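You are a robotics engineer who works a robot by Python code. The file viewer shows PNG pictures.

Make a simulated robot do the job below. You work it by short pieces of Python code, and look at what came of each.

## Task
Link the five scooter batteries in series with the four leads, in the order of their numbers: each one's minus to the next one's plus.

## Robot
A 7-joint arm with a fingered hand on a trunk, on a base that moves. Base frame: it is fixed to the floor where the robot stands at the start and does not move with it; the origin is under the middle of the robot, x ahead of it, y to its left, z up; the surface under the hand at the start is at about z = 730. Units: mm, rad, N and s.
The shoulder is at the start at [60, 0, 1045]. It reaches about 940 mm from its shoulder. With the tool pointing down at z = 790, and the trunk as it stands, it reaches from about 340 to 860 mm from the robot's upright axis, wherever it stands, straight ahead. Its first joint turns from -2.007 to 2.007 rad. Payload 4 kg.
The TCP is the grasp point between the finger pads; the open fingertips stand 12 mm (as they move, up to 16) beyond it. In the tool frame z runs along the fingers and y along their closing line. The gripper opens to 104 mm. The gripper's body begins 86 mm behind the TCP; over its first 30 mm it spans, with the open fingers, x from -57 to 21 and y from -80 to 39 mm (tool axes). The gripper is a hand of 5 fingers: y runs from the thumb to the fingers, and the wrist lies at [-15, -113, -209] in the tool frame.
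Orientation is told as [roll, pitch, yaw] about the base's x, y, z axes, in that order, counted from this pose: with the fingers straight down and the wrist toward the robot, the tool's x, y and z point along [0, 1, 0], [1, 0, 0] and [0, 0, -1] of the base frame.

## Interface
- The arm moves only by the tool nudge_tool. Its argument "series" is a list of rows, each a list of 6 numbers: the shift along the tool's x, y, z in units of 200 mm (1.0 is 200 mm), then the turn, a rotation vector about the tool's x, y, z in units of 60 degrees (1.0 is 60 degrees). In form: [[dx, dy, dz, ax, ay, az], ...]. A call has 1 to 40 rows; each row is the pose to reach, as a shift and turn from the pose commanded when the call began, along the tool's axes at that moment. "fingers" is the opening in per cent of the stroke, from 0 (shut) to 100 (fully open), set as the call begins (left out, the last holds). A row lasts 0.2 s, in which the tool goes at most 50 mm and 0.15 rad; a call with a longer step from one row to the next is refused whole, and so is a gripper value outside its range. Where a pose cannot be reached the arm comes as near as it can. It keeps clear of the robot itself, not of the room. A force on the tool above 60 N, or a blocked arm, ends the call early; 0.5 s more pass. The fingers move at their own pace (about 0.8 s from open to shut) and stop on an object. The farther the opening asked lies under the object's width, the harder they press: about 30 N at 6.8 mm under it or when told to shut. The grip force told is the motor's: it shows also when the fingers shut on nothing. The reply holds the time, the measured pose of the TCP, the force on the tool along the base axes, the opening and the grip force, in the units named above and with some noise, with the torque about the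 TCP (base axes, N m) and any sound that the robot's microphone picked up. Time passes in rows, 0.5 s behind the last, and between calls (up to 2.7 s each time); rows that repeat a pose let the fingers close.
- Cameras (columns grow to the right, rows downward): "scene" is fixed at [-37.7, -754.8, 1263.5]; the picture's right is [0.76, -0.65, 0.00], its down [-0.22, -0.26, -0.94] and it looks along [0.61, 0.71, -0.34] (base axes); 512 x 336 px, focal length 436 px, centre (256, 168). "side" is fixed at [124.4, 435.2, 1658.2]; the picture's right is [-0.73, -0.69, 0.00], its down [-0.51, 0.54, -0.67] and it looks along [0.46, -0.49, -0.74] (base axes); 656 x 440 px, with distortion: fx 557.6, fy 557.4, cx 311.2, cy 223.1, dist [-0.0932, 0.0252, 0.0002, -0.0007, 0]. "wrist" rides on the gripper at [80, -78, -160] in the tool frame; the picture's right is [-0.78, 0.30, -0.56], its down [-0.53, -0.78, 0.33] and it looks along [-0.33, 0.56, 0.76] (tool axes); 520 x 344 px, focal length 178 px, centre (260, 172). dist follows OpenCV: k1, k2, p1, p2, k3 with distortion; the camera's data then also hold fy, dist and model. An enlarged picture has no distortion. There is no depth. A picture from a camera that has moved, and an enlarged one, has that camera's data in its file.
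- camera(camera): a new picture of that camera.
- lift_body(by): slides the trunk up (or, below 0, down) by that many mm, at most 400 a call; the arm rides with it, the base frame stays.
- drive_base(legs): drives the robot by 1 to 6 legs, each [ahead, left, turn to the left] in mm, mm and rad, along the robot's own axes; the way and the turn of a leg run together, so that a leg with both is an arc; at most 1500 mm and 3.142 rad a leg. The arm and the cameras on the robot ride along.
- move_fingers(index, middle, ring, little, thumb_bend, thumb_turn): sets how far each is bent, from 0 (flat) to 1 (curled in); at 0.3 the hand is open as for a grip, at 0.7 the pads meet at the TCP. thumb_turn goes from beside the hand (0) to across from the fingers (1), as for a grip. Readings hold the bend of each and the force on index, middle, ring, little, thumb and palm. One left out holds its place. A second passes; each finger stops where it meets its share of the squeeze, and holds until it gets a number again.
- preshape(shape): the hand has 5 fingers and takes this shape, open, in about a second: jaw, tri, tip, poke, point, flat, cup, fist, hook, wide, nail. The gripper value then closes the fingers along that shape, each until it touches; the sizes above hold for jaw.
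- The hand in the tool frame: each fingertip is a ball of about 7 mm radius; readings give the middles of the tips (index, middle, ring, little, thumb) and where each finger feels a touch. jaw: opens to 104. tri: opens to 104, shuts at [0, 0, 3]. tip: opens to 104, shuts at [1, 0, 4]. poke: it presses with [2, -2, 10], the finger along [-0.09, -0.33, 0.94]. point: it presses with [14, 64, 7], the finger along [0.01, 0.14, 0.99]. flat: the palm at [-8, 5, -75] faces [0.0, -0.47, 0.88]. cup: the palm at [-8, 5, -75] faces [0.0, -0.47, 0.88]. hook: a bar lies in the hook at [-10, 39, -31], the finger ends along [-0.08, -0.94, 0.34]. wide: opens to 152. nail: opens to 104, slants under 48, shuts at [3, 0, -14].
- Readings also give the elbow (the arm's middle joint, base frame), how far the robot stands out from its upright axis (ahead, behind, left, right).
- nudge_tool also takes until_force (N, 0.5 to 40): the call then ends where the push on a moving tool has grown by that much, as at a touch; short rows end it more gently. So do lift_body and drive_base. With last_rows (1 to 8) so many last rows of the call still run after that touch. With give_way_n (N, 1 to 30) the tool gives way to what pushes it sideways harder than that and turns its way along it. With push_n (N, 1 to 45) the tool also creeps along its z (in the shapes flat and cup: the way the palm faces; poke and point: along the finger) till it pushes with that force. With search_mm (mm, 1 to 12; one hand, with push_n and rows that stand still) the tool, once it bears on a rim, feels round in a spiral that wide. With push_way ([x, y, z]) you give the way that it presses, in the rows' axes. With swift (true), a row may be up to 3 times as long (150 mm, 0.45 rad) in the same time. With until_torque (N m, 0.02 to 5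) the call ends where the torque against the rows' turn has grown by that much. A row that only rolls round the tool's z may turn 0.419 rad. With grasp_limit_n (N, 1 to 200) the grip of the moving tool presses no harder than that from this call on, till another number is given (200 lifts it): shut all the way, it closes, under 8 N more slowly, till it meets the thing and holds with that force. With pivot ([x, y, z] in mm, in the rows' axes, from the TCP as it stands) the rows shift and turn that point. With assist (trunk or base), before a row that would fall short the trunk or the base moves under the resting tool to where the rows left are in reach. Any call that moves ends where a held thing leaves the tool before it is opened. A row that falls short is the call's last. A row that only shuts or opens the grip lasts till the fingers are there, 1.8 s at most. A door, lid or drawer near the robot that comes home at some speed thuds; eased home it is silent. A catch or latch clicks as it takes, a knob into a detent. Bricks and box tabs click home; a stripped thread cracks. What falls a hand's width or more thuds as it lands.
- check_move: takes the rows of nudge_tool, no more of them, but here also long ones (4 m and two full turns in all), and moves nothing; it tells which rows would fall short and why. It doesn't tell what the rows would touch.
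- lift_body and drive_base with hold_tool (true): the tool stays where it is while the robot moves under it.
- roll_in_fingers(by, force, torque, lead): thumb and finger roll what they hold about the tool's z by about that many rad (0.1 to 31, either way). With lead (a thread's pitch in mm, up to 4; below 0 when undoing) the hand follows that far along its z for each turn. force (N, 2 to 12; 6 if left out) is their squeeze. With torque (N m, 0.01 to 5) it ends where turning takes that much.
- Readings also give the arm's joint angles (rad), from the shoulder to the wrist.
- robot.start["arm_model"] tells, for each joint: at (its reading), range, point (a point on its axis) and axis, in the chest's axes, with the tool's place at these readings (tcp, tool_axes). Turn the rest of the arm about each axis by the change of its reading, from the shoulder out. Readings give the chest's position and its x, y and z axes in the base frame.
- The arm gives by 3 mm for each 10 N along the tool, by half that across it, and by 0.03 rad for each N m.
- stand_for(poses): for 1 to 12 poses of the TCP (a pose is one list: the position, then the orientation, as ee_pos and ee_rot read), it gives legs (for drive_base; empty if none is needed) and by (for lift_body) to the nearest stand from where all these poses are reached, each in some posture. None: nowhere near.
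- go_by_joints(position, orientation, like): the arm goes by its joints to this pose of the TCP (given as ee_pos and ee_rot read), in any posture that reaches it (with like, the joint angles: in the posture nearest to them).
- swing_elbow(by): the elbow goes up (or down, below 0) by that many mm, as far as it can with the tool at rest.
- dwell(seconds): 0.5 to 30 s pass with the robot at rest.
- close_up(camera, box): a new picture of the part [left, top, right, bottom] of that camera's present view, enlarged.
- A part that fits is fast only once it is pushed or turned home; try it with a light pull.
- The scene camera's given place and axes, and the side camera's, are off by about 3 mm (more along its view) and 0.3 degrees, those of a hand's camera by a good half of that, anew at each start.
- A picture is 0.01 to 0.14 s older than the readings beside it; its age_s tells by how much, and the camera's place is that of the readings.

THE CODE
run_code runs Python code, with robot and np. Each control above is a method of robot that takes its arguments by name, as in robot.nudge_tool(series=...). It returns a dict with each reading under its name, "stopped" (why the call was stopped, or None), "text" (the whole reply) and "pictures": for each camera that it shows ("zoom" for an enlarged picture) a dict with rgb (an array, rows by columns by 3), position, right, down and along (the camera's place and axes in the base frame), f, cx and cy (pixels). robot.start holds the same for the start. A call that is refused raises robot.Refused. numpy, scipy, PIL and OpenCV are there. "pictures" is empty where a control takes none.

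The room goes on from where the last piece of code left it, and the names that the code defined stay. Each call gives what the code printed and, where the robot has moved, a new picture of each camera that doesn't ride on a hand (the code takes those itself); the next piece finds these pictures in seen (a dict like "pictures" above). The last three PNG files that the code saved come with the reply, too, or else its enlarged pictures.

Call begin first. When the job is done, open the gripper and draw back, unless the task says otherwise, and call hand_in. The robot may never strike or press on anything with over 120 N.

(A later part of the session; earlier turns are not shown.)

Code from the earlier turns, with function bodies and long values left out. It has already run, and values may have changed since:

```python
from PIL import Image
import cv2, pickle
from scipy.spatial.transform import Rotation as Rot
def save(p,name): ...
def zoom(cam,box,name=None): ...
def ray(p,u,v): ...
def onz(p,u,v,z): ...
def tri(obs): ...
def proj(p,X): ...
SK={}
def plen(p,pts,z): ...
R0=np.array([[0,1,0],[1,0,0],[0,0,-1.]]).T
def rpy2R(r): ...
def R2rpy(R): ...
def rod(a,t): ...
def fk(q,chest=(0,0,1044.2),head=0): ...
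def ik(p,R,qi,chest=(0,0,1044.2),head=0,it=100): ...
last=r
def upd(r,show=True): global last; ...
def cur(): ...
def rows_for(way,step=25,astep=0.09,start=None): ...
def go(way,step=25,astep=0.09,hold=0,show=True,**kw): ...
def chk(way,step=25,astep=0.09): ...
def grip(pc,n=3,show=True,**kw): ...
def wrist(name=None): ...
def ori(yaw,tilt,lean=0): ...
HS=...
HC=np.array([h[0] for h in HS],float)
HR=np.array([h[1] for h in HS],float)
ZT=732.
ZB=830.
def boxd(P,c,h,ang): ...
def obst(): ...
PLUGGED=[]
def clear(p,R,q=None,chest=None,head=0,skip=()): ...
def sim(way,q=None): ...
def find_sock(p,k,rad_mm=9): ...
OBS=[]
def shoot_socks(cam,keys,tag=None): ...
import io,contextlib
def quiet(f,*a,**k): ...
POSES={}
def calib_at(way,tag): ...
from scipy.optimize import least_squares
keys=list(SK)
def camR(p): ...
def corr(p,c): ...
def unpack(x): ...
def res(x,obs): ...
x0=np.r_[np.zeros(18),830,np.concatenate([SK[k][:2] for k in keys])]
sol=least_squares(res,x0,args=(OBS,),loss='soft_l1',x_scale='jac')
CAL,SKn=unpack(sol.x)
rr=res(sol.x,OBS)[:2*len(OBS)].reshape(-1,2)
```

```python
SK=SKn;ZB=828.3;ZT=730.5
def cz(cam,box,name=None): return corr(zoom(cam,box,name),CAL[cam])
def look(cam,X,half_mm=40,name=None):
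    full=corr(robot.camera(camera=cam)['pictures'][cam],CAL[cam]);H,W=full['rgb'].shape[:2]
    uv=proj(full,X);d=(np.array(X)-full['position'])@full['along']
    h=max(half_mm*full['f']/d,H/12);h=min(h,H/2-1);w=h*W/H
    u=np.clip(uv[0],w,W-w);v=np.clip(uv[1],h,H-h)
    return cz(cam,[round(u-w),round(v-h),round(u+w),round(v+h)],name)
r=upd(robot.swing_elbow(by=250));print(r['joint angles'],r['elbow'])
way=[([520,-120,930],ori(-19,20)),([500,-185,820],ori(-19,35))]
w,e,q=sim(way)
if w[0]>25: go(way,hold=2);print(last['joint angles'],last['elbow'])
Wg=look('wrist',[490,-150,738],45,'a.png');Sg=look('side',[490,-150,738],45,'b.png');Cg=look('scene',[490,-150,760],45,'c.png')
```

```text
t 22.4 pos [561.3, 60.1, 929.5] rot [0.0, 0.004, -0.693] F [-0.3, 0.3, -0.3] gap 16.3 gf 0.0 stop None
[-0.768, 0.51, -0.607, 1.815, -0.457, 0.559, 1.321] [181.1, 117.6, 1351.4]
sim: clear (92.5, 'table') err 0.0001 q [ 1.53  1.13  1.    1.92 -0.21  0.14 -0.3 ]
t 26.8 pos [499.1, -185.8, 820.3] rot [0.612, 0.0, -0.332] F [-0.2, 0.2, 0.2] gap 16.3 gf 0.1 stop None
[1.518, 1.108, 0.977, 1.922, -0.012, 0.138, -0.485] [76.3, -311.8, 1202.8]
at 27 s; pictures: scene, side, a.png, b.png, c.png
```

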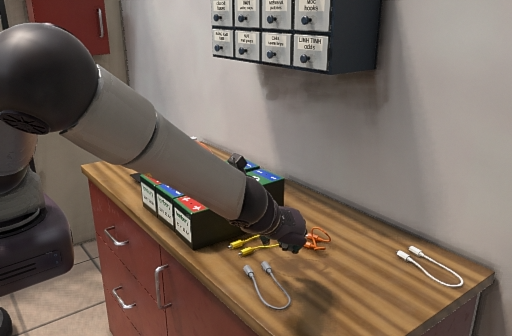

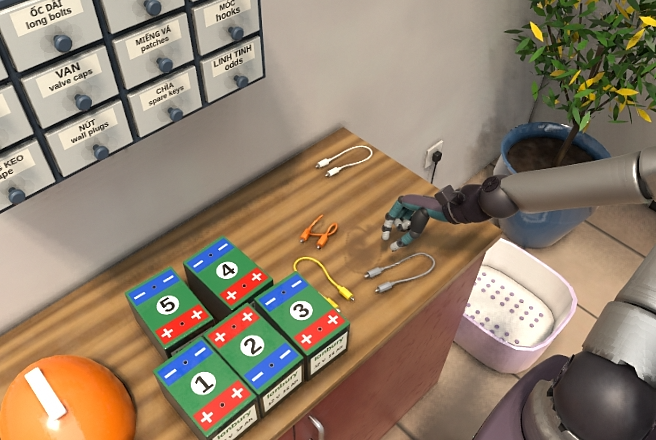

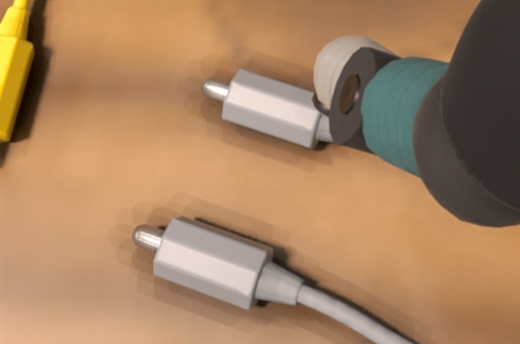

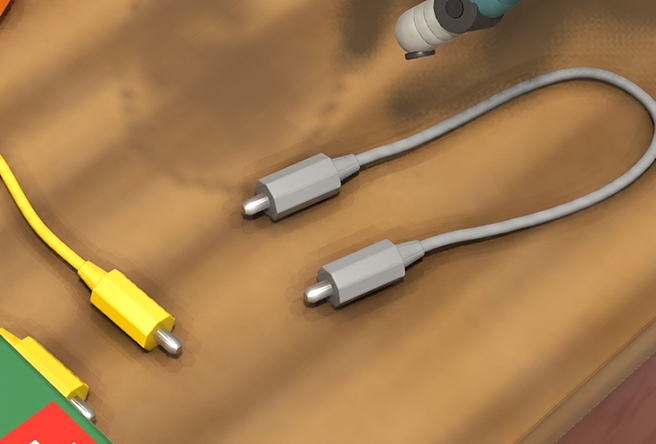

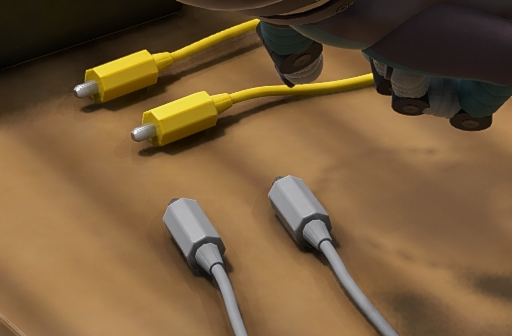

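```python
t2,e=tri([(Wg,133,235),(Sg,306,298)]);print(t2,e)
b2,e=tri([(Wg,300,293),(Sg,423,247),(Cg,217,267)]);print(b2,e,np.linalg.norm(b2-t2))
t1,e=tri([(Wg,203,88),(Sg,244,210)]);print(t1,e)
b1,e=tri([(Sg,358,160),(Cg,325,243)]);print(b1,e,np.linalg.norm(b1-t1))
LP,LB,LR,WF=9.,28.,10.,16.
def overlay(p,plugs,name,sc=2,pts=()):
    im=cv2.resize(p['rgb'],None,fx=sc,fy=sc,interpolation=cv2.INTER_CUBIC).copy()
    def P(X): return tuple(int(round(v)) for v in (proj(p,X)+0.5)*sc-0.5)
    for tip,a,side in plugs:
        a=np.array(a,float);a/=np.linalg.norm(a)
        s=np.cross([0,0,1],a) if side is None else np.array(side,float)-a*(a@side)
        s/=np.linalg.norm(s);u=np.cross(a,s)
        rr=WF/2/np.cos(np.pi/8);ring=[rr*(np.cos(t)*s+np.sin(t)*u) for t in np.pi/8+np.arange(9)*np.pi/4]
        for L in (LP,LP+LB):
            for i in range(8): cv2.line(im,P(tip-a*L+ring[i]),P(tip-a*L+ring[i+1]),(0,255,255),1,cv2.LINE_AA)
        cv2.line(im,P(tip),P(tip-a*(LP+LB+LR)),(255,0,255),1,cv2.LINE_AA)
    for X in pts: cv2.drawMarker(im,P(X),(255,0,0),cv2.MARKER_CROSS,12,1)
    if name: Image.fromarray(im).save(name)
    return im
pl=[(t1,t1-b1,None),(t2,t2-b2,None)]
overlay(Wg,pl,'a.png');overlay(Sg,pl,'b.png');overlay(Cg,pl,'c.png');
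```

```text
[ 474.69 -119.65  738.36] [0.02, 0.02]
[ 459.8  -162.8   738.74] [0.6, 0.73, 0.6] 45.649316978597675
[ 512.92 -133.59  738.05] [0.28, 0.28]
[ 498.35 -176.95  738.78] [0.3, 0.3] 45.74944655988564
at 27 s; pictures: a.png, b.png, c.png
```

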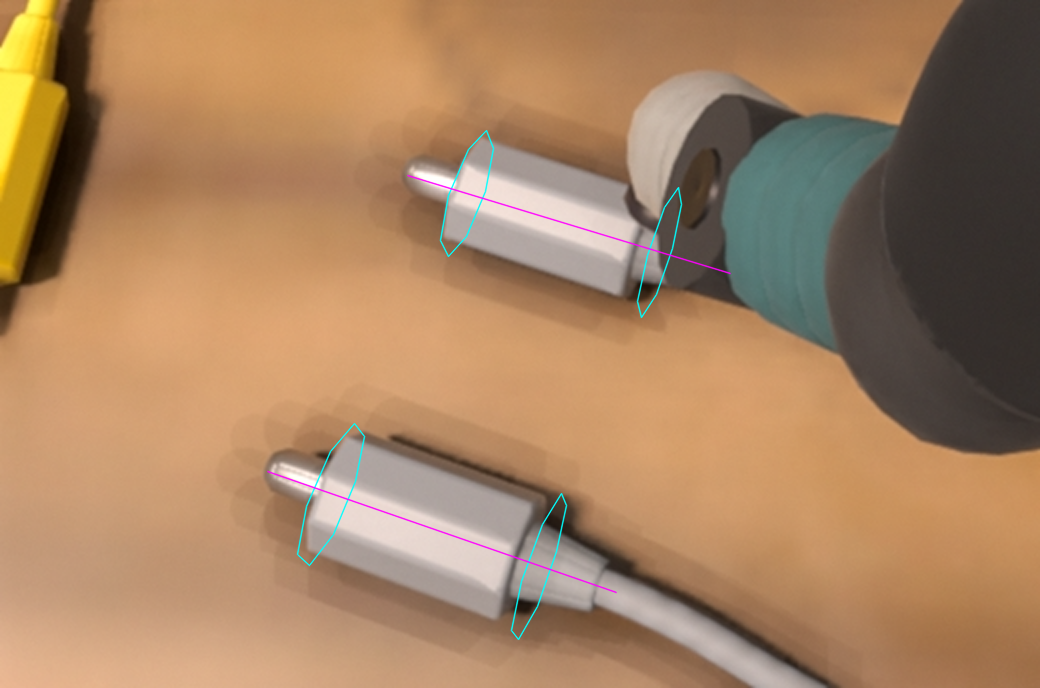

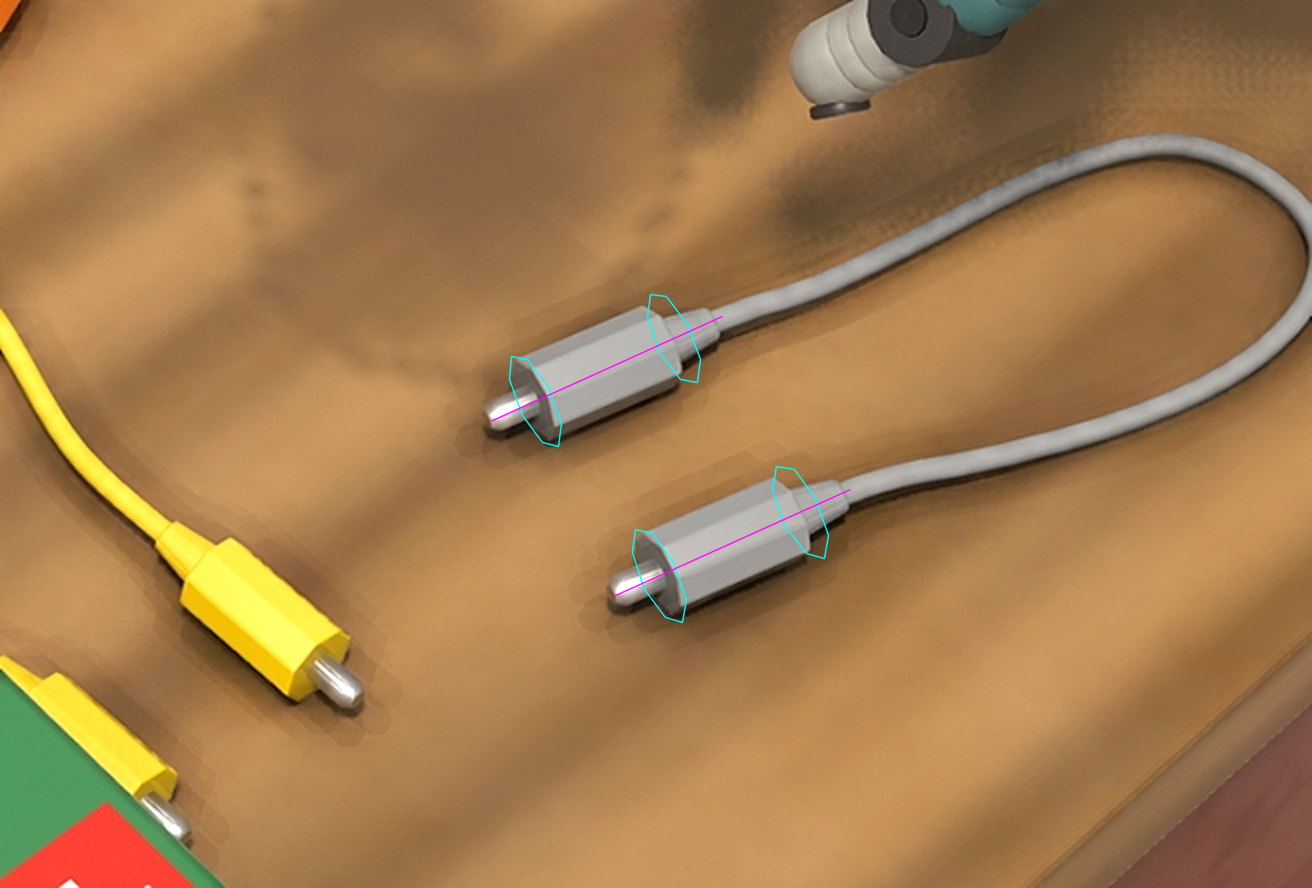

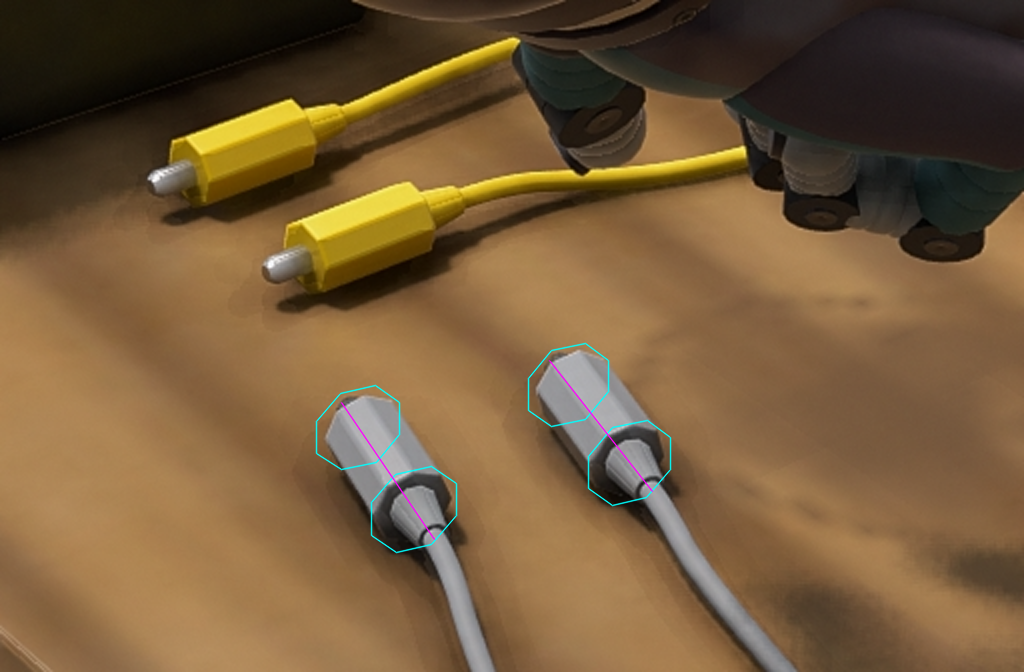

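```python
LP,LB,LR,WF=9.5,26.,10.,13.5
def crop(p,X,half,sc):
    uv=proj(p,X);u,v=int(uv[0]),int(uv[1]);im=p['rgb'][max(v-half,0):v+half,max(u-half,0):u+half]
    return cv2.resize(im,None,fx=sc,fy=sc,interpolation=cv2.INTER_CUBIC)
a=crop(Cg,(t2+b2)/2,60,5);b=crop(Sg,(t2+b2)/2,75,4)
Image.fromarray(np.hstack([a,b])).save('a.png')
Wg2=look('wrist',(t2+b2)/2,20,'b.png')
Wy=look('wrist',[505,-70,738],25,'c.png')
```

```text
at 27 s; pictures: a.png, b.png, c.png
```

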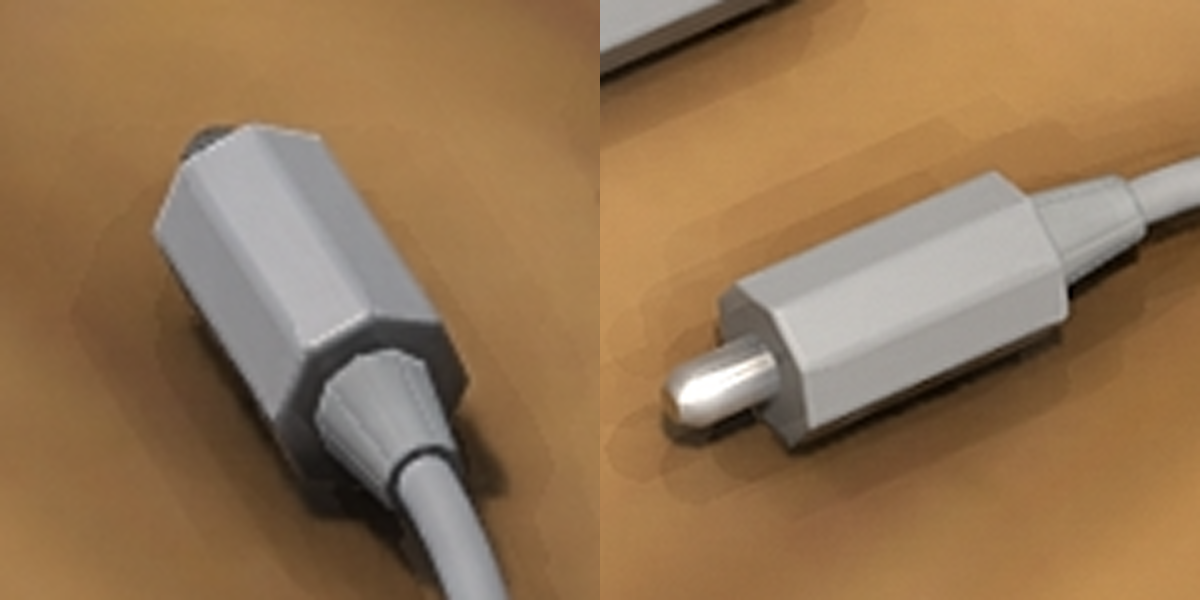

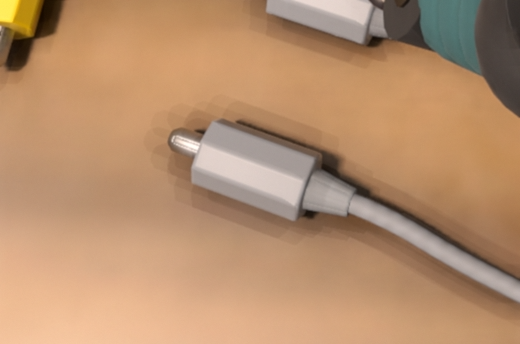

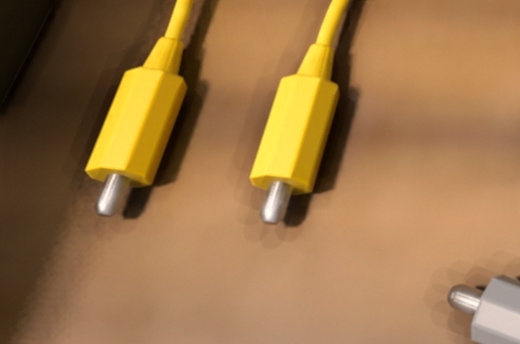

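```python
ZT=731.4
PIN=np.array([0,-1,4.])
def pick_pose(tip,a,tilt,s=22.5,lean=0):
    a=np.array([a[0],a[1],0.]);a/=np.linalg.norm(a)
    yaw=np.degrees(np.arctan2(a[1],a[0]))-90
    if tilt<0: yaw+=180
    yaw=(yaw+180)%360-180
    R=ori(yaw,tilt,lean);c=np.array(tip)-a*s
    return c-R@PIN,R,yaw
pg,Rg,yaw=pick_pose(t1,t1-b1,35);print(pg,yaw,clear(pg,Rg))
grip(26,n=1)
way=[(pg+[0,0,20],Rg)];sim(way);go(way,step=15,hold=2)
go([(pg+[0,0,12],Rg)],hold=2)
def tips():
    p,R=cur();return [p+R@np.array(last['fingertips'][i]) for i in (0,4)]
print(tips(),last['fingertips'])
pl=[(t1,t1-b1,None)]
Wg=look('wrist',(t1+b1)/2,35);Sg=look('side',(t1+b1)/2,35);Cg=look('scene',(t1+b1)/2,35)
overlay(Wg,pl,'a.png',1,tips());overlay(Sg,pl,'b.png',1,tips());overlay(Cg,pl,'c.png',1,tips());
```

```text
[ 505.97 -157.41  741.33] -18.578878094594984 (12.9, 'table')
t 27.5 pos [499.6, -185.6, 820.5] rot [0.612, -0.002, -0.332] F [-0.7, 1.0, 0.2] gap 27.6 gf 0.1 stop None
sim: clear (32.9, 'table') err 0.0 q [ 1.43  1.26  0.91  1.92 -0.06 -0.   -0.53]
t 29.2 pos [506.2, -156.7, 760.7] rot [0.615, 0.0, -0.324] F [-0.3, -1.0, -0.1] gap 28.0 gf 0.0 stop None
t 29.9 pos [505.0, -157.5, 754.1] rot [0.607, 0.001, -0.324] F [0.5, -0.5, -0.4] gap 28.0 gf 0.1 stop None
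[array([ 524.98, -161.77,  750.57]), array([ 484.33, -149.61,  751.95])] [[-0.1, 20.3, 4.2], [-9.2, -4.6, -47.7], [-25.4, -7.6, -55.4], [-35.9, -8.2, -62.3], [-0.5, -22.1, 2.3]]
at 30 s; pictures: scene, side, a.png, b.png, c.png
```

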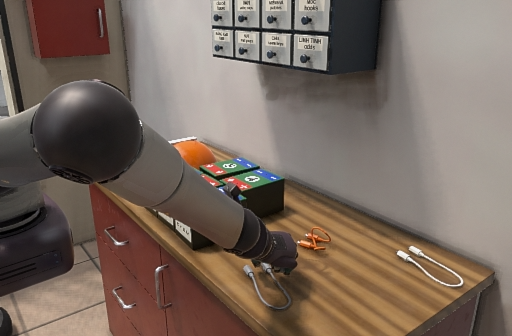

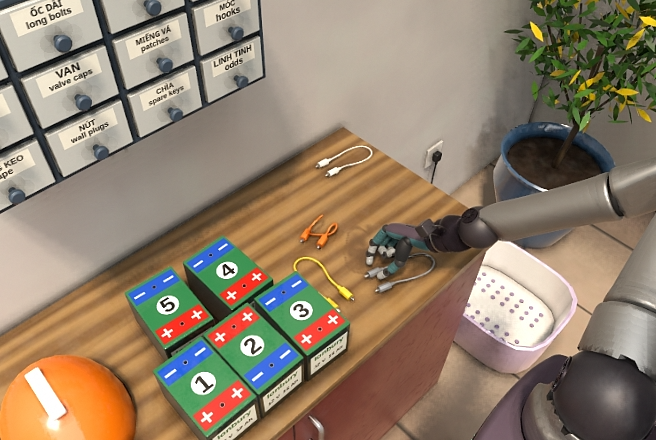

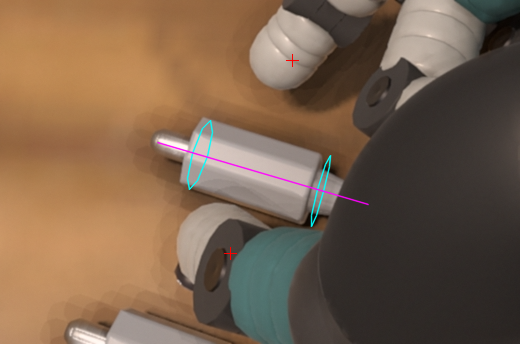

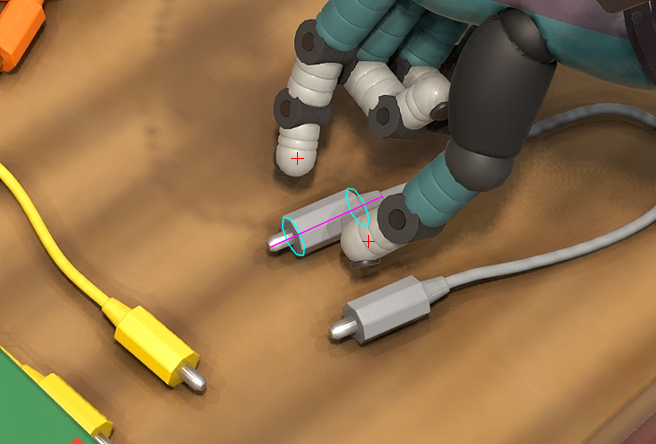

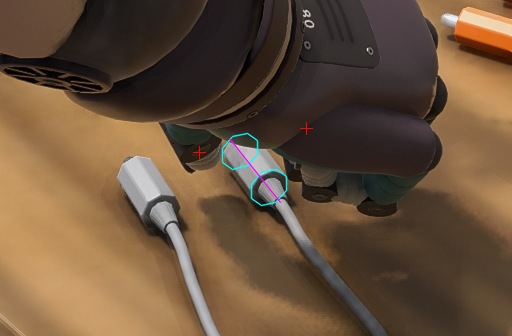

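```python
grip(21,n=1)
r=go([(pg+[0,0,-2.5],Rg)],step=2,until_force=2.0)
print(r['text']);print(tips())
```

```text
t 31.2 pos [504.9, -157.6, 754.1] rot [0.607, 0.002, -0.324] F [-0.8, 0.3, -0.4] gap 19.1 gf 0.0 stop None
t 33.4 pos [506.5, -156.0, 742.1] rot [0.611, 0.0, -0.321] F [0.6, 0.7, 0.7] gap 23.6 gf 0.2 stop stopped in row 8: the force on the tool changed by as much as was asked; the commanded pose now lies on the row's line, as far along as the tool got
clock: 33.4
ee_pos: [506.5, -156.0, 742.1]
ee_rot: [0.611, 0.0, -0.321]
contact_force: [0.6, 0.7, 0.7]
torque: [0.01, 0.04, -0.01]
finger_gap: 23.6
finger_force: 0.2
shape: tip
bend: [0.61, 0.93, 0.95, 0.96, 0.62, 1.0]
finger forces: [0.0, 0.0, 0.1, 0.1, 1.0, 0.1]
fingertips: [[-0.9, 18.4, 4.0], [-8.2, -4.3, -48.0], [-25.4, -7.6, -55.4], [-35.9, -8.2, -62.3], [-0.5, -18.6, 2.9]]
touch: [-, -, -, -, [-4.9, -20.4, 11.9]]
joint angles: [1.433, 1.311, 0.895, 1.894, -0.084, -0.012, -0.548]
elbow: [107.5, -335.8, 1135.9]
joints allow a turn about the tool's z of: [3.84, -3.316]
trunk travel left (down, up): [-625.0, 365.0]
robot x, y, heading: [-0.9, 3.2, -0.001]
stands out: [547.0, 276.0, 276.0, 408.0]
chest position: [1.9, -2.5, 1045.4]
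chest axes: [[1.0, 0.0, -0.0008], [0.0, 1.0, 0.0008], [0.0008, -0.0008, 1.0]]
stopped in row 8: the force on the tool changed by as much as was asked; the commanded pose now lies on the row's line, as far along as the tool got
[array([ 524.45, -160.33,  738.31]), array([ 489.25, -148.94,  739.44])]
at 33 s; pictures: scene, side
```

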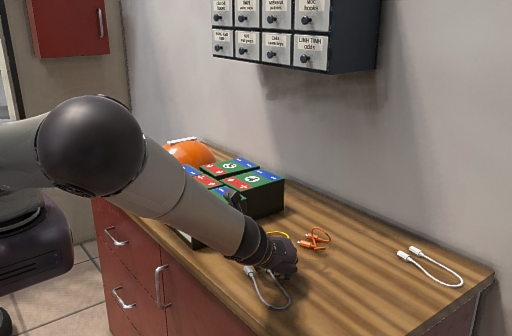

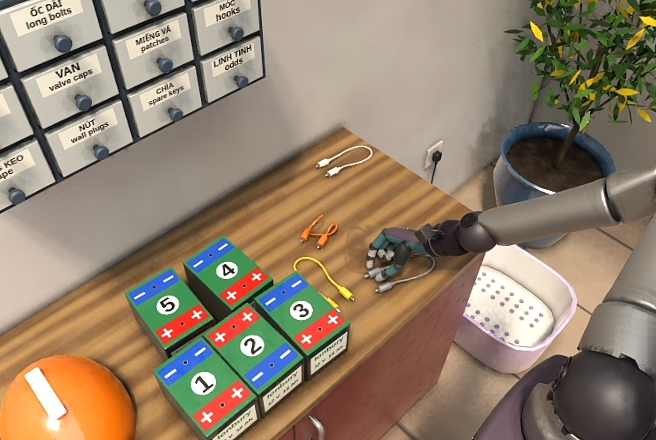

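```python
r=grip(0,n=4)
def fing(): print({k:last.get(k) for k in ('finger forces','fingertips','touch','torque','mean force')})
fing();print(tips())
Wg=look('wrist',(t1+b1)/2,30);Sg=look('side',(t1+b1)/2,30)
overlay(Wg,pl,'a.png',1,tips());overlay(Sg,pl,'b.png',1,tips());
```

```text
t 35.4 pos [506.6, -156.1, 742.4] rot [0.612, -0.001, -0.323] F [0.2, -0.3, 0.4] gap 10.3 gf 13.6 stop None
{'finger forces': [12.4, 0.1, 0.1, 0.0, 12.1, 0.1], 'fingertips': [[1.5, 10.6, 3.4], [-8.2, -2.9, -57.4], [-24.8, -7.1, -64.0], [-37.4, -5.8, -70.9], [0.6, -11.8, 1.9]], 'touch': [[-0.3, 6.7, 5.0], None, None, None, [0.0, -6.9, 4.2]], 'torque': [0.0, 0.02, -0.03], 'mean force': [0.05, 0.14, 1.0]}
[array([ 517.66, -156.45,  740.49]), array([ 495.91, -150.85,  741.18])]
at 35 s; pictures: scene, side, a.png, b.png
```

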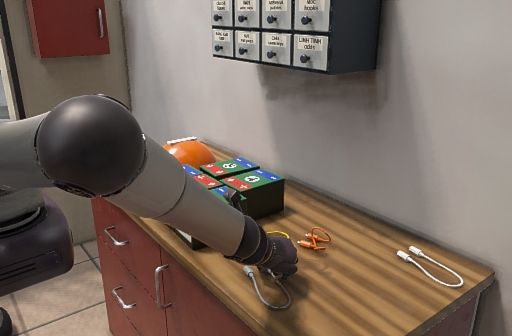

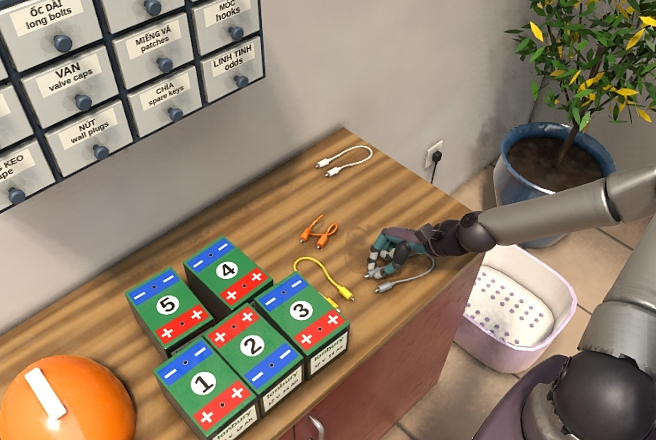

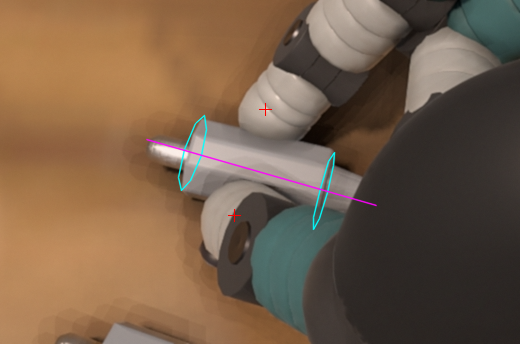

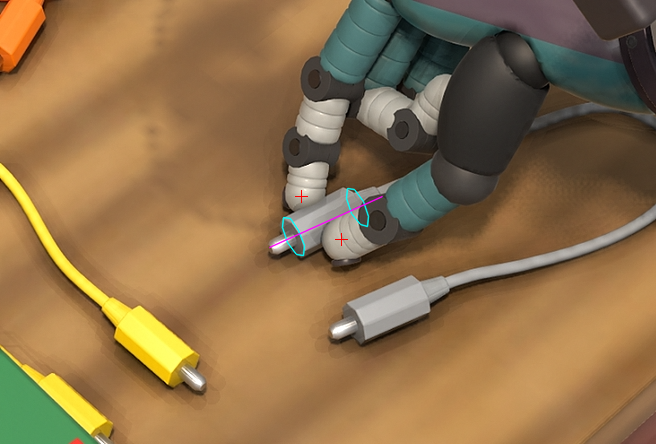

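```python
upd(robot.dwell(seconds=1));fing()
p,R=cur()
go([(p+[0,0,30],Rg)],step=5,hold=2);fing()
p,R=cur()
Wg=look('wrist',p,30,'a.png');Sg=look('side',p,30,'b.png');Cg=look('scene',p,30,'c.png')
```

```text
t 36.4 pos [506.6, -156.1, 742.4] rot [0.612, -0.001, -0.323] F [-1.2, 1.1, 1.1] gap 10.4 gf 13.5 stop None
{'finger forces': [12.4, 0.1, 0.0, 0.1, 12.1, 0.1], 'fingertips': [[1.5, 10.6, 3.4], [-9.0, -2.0, -58.4], [-26.0, -4.4, -65.5], [-37.5, -5.2, -71.1], [0.6, -11.8, 1.9]], 'touch': [[-0.5, 7.5, 4.7], None, None, None, [-0.2, -6.8, 4.3]], 'torque': [-0.01, 0.01, 0.03], 'mean force': [0.47, 0.18, 0.9]}
t 38.1 pos [507.0, -156.9, 772.0] rot [0.612, 0.001, -0.323] F [-0.1, -0.6, -0.3] gap 10.4 gf 14.1 stop None
{'finger forces': [11.3, 0.0, 0.0, 0.1, 11.0, 0.1], 'fingertips': [[1.5, 10.6, 3.4], [-9.0, -2.0, -58.4], [-25.3, -3.5, -65.6], [-37.5, -5.2, -71.1], [1.9, -13.8, 3.1]], 'touch': [[0.8, 7.2, 4.8], None, None, None, [1.0, -7.8, 4.3]], 'torque': [-0.03, 0.01, -0.01], 'mean force': [-0.75, -0.45, -0.06]}
at 38 s; pictures: scene, side, a.png, b.png, c.png
```

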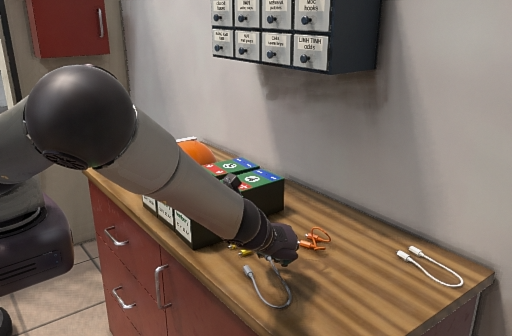

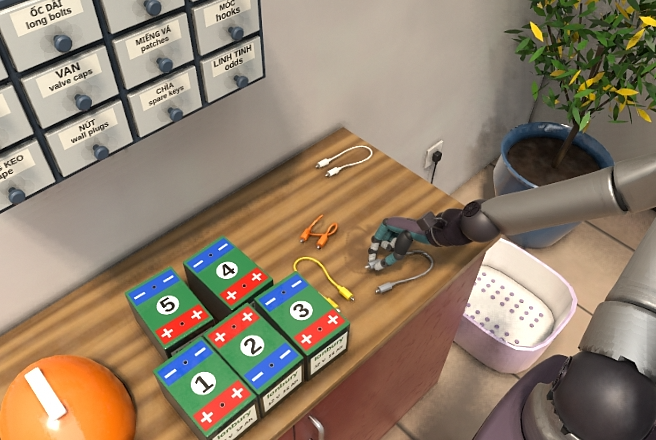

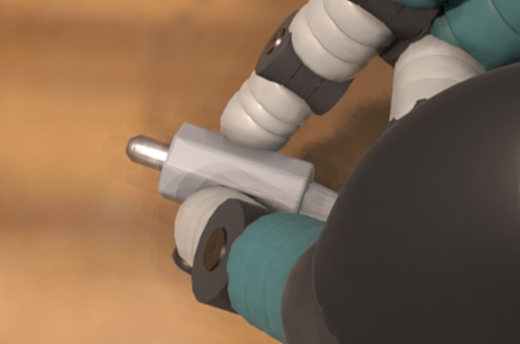

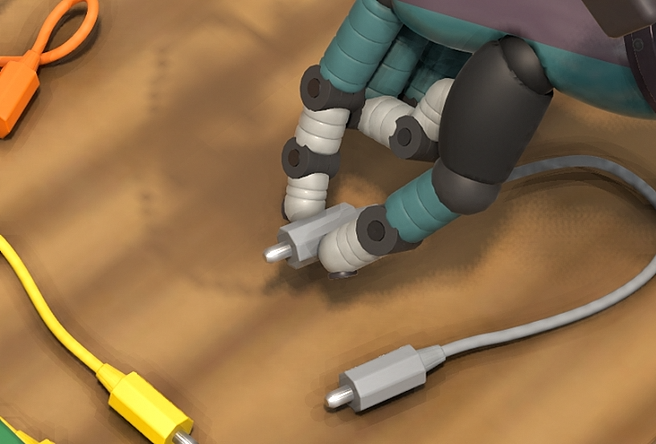

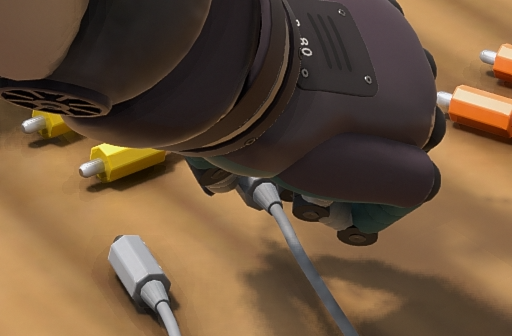

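```python
way=[([500,-150,900],ori(-10,10))];sim(way);go(way,step=12,astep=0.05,hold=1);fing()
p,R=cur()
look('scene',[480,-170,820],130,'a.png')
way=[([490,-140,1030],ori(10,-25))];sim(way);go(way,step=12,astep=0.05,hold=3);fing()
look('scene',[480,-170,900],190,'b.png');look('side',[480,-170,900],170,'c.png');print(last['joint angles'])
```

```text
sim: clear (70.8, 'table') err 0.0001 q [ 1.15  0.52  0.77  2.03  0.05  0.15 -0.37]
t 41.2 pos [500.4, -148.6, 899.5] rot [0.173, 0.001, -0.184] F [0.7, 0.1, 0.1] gap 10.8 gf 13.5 stop None
{'finger forces': [11.8, 0.0, 0.0, 0.0, 11.6, 0.0], 'fingertips': [[1.5, 10.6, 3.4], [-9.0, -2.0, -58.4], [-25.3, -3.5, -65.6], [-37.5, -5.2, -71.1], [0.7, -11.4, 2.7]], 'touch': [[0.6, 7.4, 4.4], None, None, None, [-0.4, -6.9, 4.2]], 'torque': [0.02, -0.01, 0.01], 'mean force': None}
sim: clear (175.5, 'bat3') err 0.0001 q [ 0.94  0.04  0.67  2.04 -0.22  0.32 -0.41]
t 46.3 pos [488.4, -142.2, 1031.4] rot [-0.44, -0.003, 0.178] F [1.1, 0.5, -0.1] gap 10.3 gf 14.0 stop None
{'finger forces': [10.7, 0.1, 0.1, 0.0, 10.8, 0.0], 'fingertips': [[1.0, 10.3, 3.6], [-9.0, -2.0, -58.4], [-25.3, -3.5, -65.6], [-37.5, -5.2, -71.1], [0.7, -11.4, 2.7]], 'touch': [[1.4, 6.0, 5.7], None, None, None, [-0.2, -7.1, 4.6]], 'torque': [0.02, 0.0, -0.02], 'mean force': [-0.06, 0.33, -0.13]}
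[0.977, 0.03, 0.705, 2.051, -0.19, 0.307, -0.447]
at 47 s; pictures: scene, side, a.png, b.png, c.png
```

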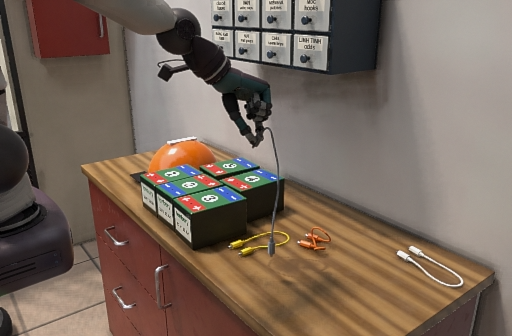

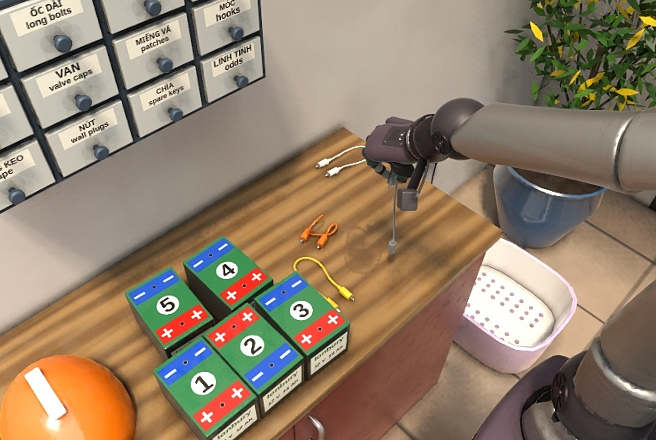

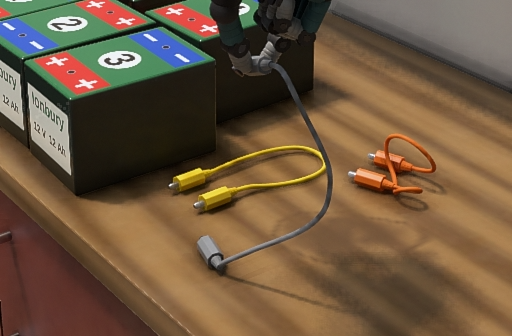

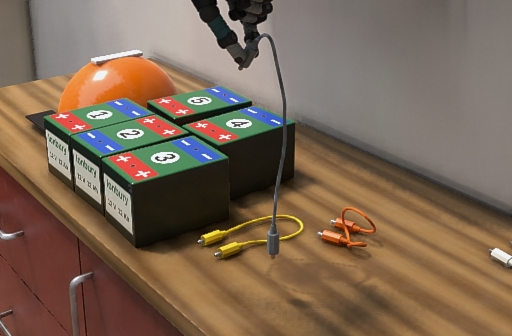

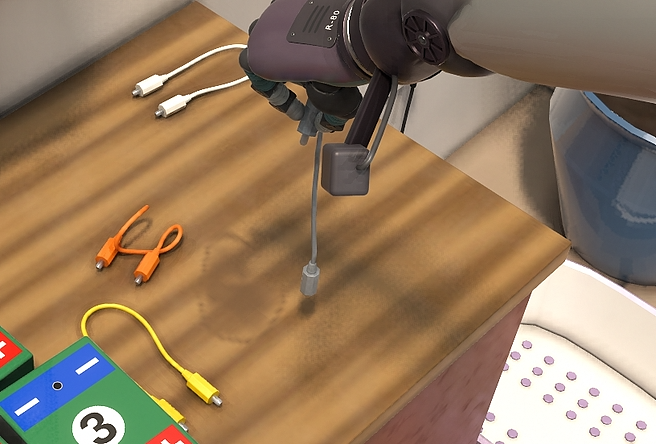

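```python
way=[([500,-60,1105],ori(20,-55))];sim(way);go(way,step=10,astep=0.04,hold=3);fing();print(last['joint angles'],last['elbow'])
upd(robot.dwell(seconds=2))
p,R=cur();Hp,HRm=p,R
Wh=look('wrist',p,30,'a.png');Sh=look('side',p,30,'b.png');Ch=look('scene',p,30,'c.png')
```

```text
sim: clear (185.7, 'cab') err 0.0001 q [ 1.   -0.2   1.08  2.12 -1.2   0.42  0.43]
t 50.9 pos [499.5, -58.7, 1105.3] rot [-0.961, -0.002, 0.351] F [-0.6, -0.2, -0.6] gap 10.4 gf 13.7 stop None
{'finger forces': [10.5, 0.0, 0.0, 0.1, 10.4, 0.1], 'fingertips': [[1.0, 10.3, 3.6], [-9.0, -2.0, -58.4], [-25.3, -3.5, -65.6], [-37.5, -5.2, -71.1], [2.5, -13.8, 1.7]], 'touch': [[0.3, 6.2, 5.0], None, None, None, [1.0, -8.3, 3.4]], 'torque': [0.0, 0.0, -0.01], 'mean force': [0.35, 0.52, -0.12]}
[1.018, -0.222, 1.087, 2.124, -1.168, 0.396, 0.41] [21.0, 65.1, 1388.2]
t 53.1 pos [499.5, -58.8, 1105.3] rot [-0.961, -0.002, 0.351] F [0.7, 0.2, -0.9] gap 10.4 gf 13.3 stop None
at 53 s; pictures: scene, side, a.png, b.png, c.png
```

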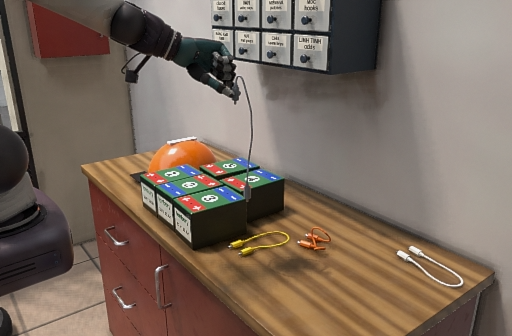

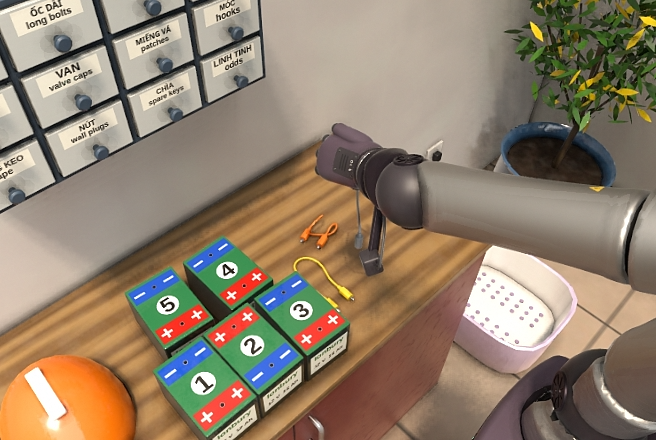

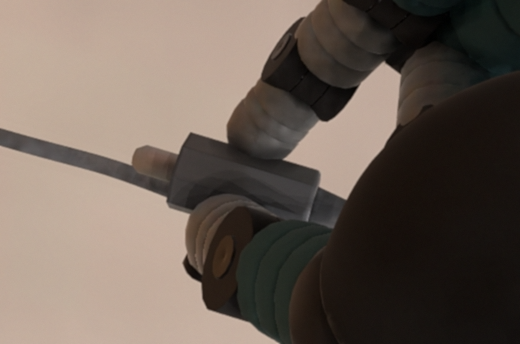

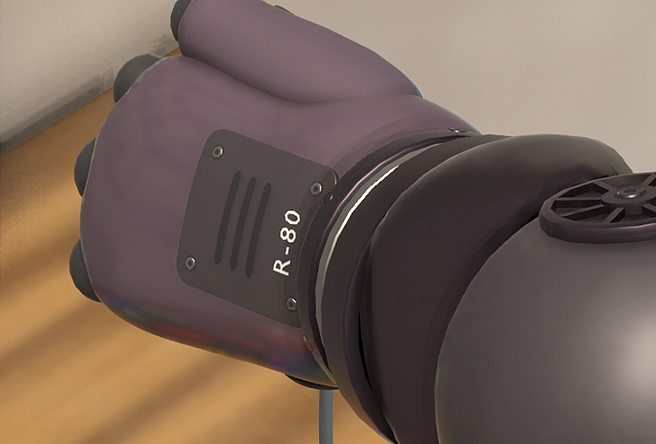

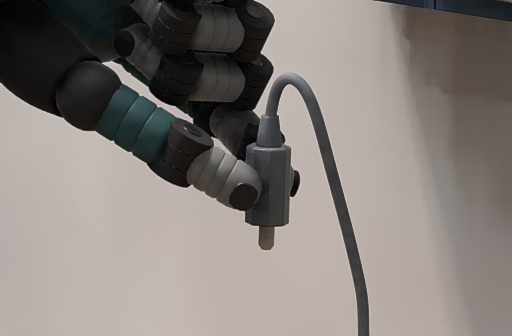

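```python
def axis2(v1,v2):
    # each v: (picture, tip uv, other point on the axis behind the tip)
    tip,e=tri([(v[0],*v[1]) for v in (v1,v2)])
    ns=[np.cross(ray(v[0],*v[1])[1],ray(v[0],*v[2])[1]) for v in (v1,v2)]
    ns=[n/np.linalg.norm(n) for n in ns]
    a=np.cross(*ns);c=np.linalg.norm(a);a/=c
    if (proj(v1[0],tip-a*20)-proj(v1[0],tip))@(np.array(v1[2])-np.array(v1[1]))<0: a=-a
    print('tip',tip,e,'axis',a.round(3),'cond',round(c,2))
    return tip,a
tip,a=axis2((Wh,(133,160),(312,196)),(Ch,(266,250),(270,116)))
tipT=HRm.T@(tip-Hp);aT=HRm.T@a;print(tipT,aT)
overlay(Wh,[(tip,a,HRm[:,1])],'a.png');overlay(Ch,[(tip,a,HRm[:,1])],'b.png')
Cb=look('scene',[510,-80,880],50,'c.png')
```

```text
tip [ 499.07  -65.41 1079.66] [0.8, 0.8] axis [-0.09 -0.03 -1.  ] cond 0.99
[17.55 -2.73 19.64] [ 0.81 -0.09  0.57]
at 53 s; pictures: a.png, b.png, c.png
```

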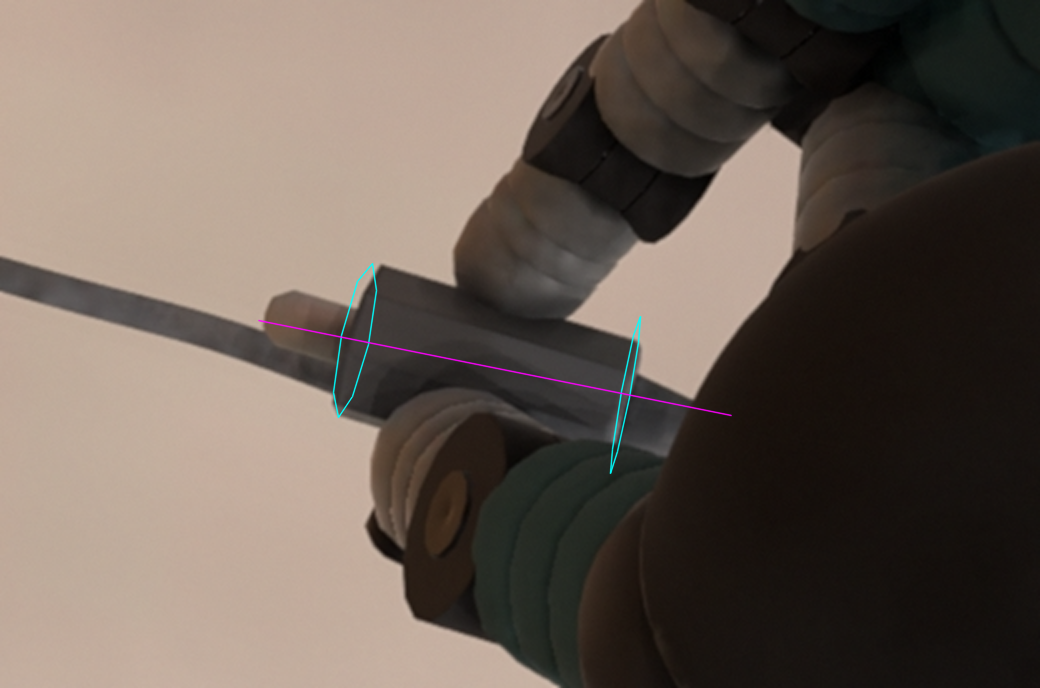

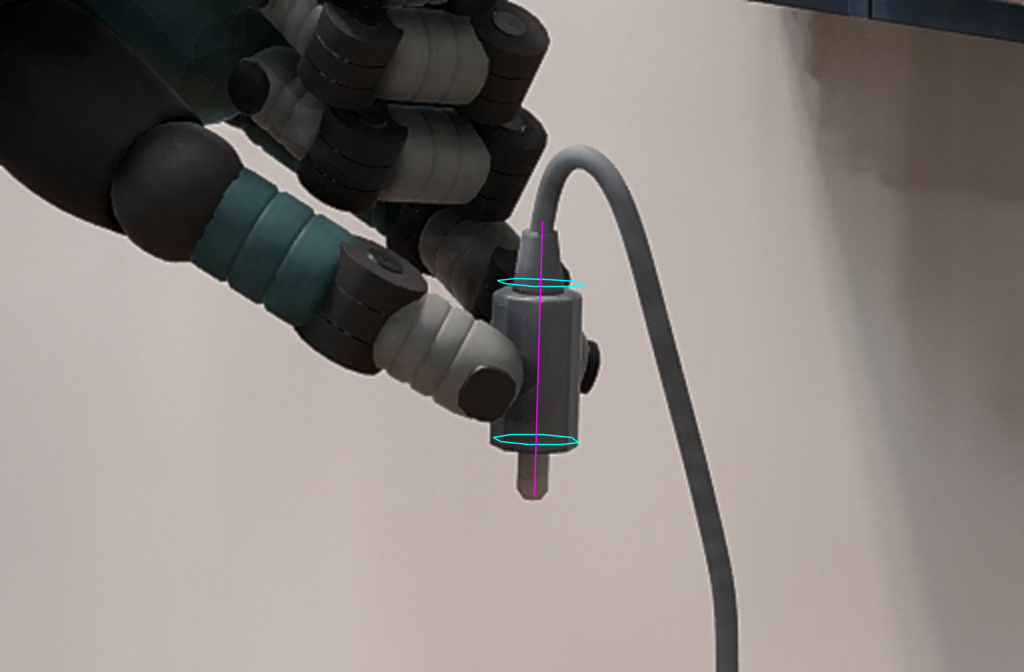

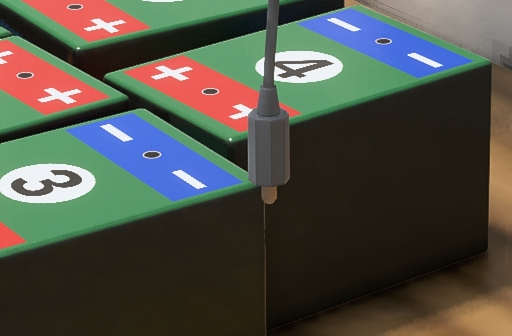

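```python
LP,LB,LR,WF=8.,26.,10.,13.5
def axis_edges(es,hint):
    N=[np.cross(ray(p,*a)[1],ray(p,*b)[1]) for p,a,b in es];N=np.array([n/np.linalg.norm(n) for n in N])
    u,s,vt=np.linalg.svd(N);a=vt[-1];a*=np.sign(a@hint);print('axis',a.round(3),'sv',s);return a
a=axis_edges([(Wh,(190,133),(320,170)),(Ch,(266,250),(268.5,147))],np.array([0,0,-1]))
aT=HRm.T@a;print(aT)
Wb=look('wrist',[510,-80,900],80,'a.png')
for zz in (840,850,860,870): print(onz(Cb,269,203,zz))
```

```text
axis [-0.03  0.03 -1.  ] sv [1.05 0.94]
[ 0.84 -0.02  0.54]
[548.73 -40.25 840.  ]
[534.81 -57.2  850.  ]
[520.89 -74.16 860.  ]
[506.96 -91.11 870.  ]
at 53 s; pictures: a.png
```

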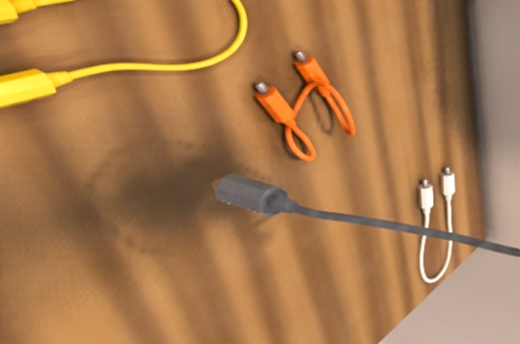

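```python
print(tri([(Cb,269,203),(Wb,212,184)]))
def upright(R,aT):
    a=R@aT;v=np.cross(a,[0,0,-1]);s=np.linalg.norm(v)
    return Rot.from_rotvec(v/s*np.arcsin(min(s,1))).as_matrix()@R if s>1e-6 else R
Ri=upright(ori(20,-55),aT);print(R2rpy(Ri),Ri@tipT)
pin=SK['1-']-Ri@tipT;print(pin,clear(pin-[0,0,8],Ri))
way=[([505,79,1092],Ri)];sim(way);go(way,step=6,hold=3);upd(robot.dwell(seconds=2))
look('scene',[515,50,860],60,'a.png')
p0=np.array([505,79,1070.]);d=(pin-p0)[:2];L=np.linalg.norm(d);d=np.r_[d/L,0]
way=[(p0,Ri),(p0+d*30+[0,0,-17],Ri),(p0+d*110+[0,0,-98],Ri)];w=sim(way);go(way,step=6,hold=1)
look('scene',[530,110,900],110,'b.png')
way=[(pin+[0,0,25],Ri)];w=sim(way)
if w[0][0]>10: go(way,step=6,hold=2)
fing();print(last['joint angles'])
look('scene',[550,160,860],90,'c.png');
```

```text
(array([505.42, -93.09, 871.2 ]), [0.08, 0.08])
[-1.   -0.02  0.35] [  0.37  -7.27 -25.46]
[576.03 266.76 853.76] (-0.1, 'helmet')
sim: clear (191.8, 'cab') err 0.0001 q [ 1.45 -0.28  1.91  1.99 -1.15  0.72  0.66]
t 58.6 pos [507.3, 78.8, 1091.0] rot [-0.997, -0.018, 0.35] F [0.8, 0.0, 0.0] gap 10.4 gf 14.0 stop None
t 60.8 pos [507.2, 78.9, 1091.1] rot [-0.997, -0.018, 0.35] F [-0.3, 0.3, -0.7] gap 10.4 gf 13.2 stop None
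sim: clear (139.8, 'bat2') err 0.0001 q [-0.05  0.81  0.98  1.78 -1.87  1.54  1.01]
t 69.1 pos [542.5, 181.7, 972.7] rot [-0.995, -0.026, 0.353] F [-0.4, 0.3, -0.2] gap 10.8 gf 13.8 stop None
sim: clear (26.6, 'helmet') err 0.0 q [-0.31  1.12  0.84  1.46 -1.98  1.57  1.05]
t 75.1 pos [577.0, 267.3, 878.5] rot [-0.998, -0.024, 0.351] F [0.7, -0.1, -0.2] gap 10.8 gf 13.7 stop None
{'finger forces': [10.3, 0.0, 0.1, 0.0, 10.3, 0.0], 'fingertips': [[1.0, 10.3, 3.6], [-9.0, -2.0, -58.4], [-25.3, -3.5, -65.6], [-37.5, -5.2, -71.1], [0.9, -12.3, 2.6]], 'touch': [[0.7, 6.2, 4.2], None, None, None, [0.1, -7.1, 3.4]], 'torque': [-0.01, -0.02, 0.01], 'mean force': [0.02, 0.4, -0.18]}
[-0.309, 1.117, 0.838, 1.473, -1.974, 1.571, 1.051]
at 75 s; pictures: scene, side, a.png, b.png, c.png
```

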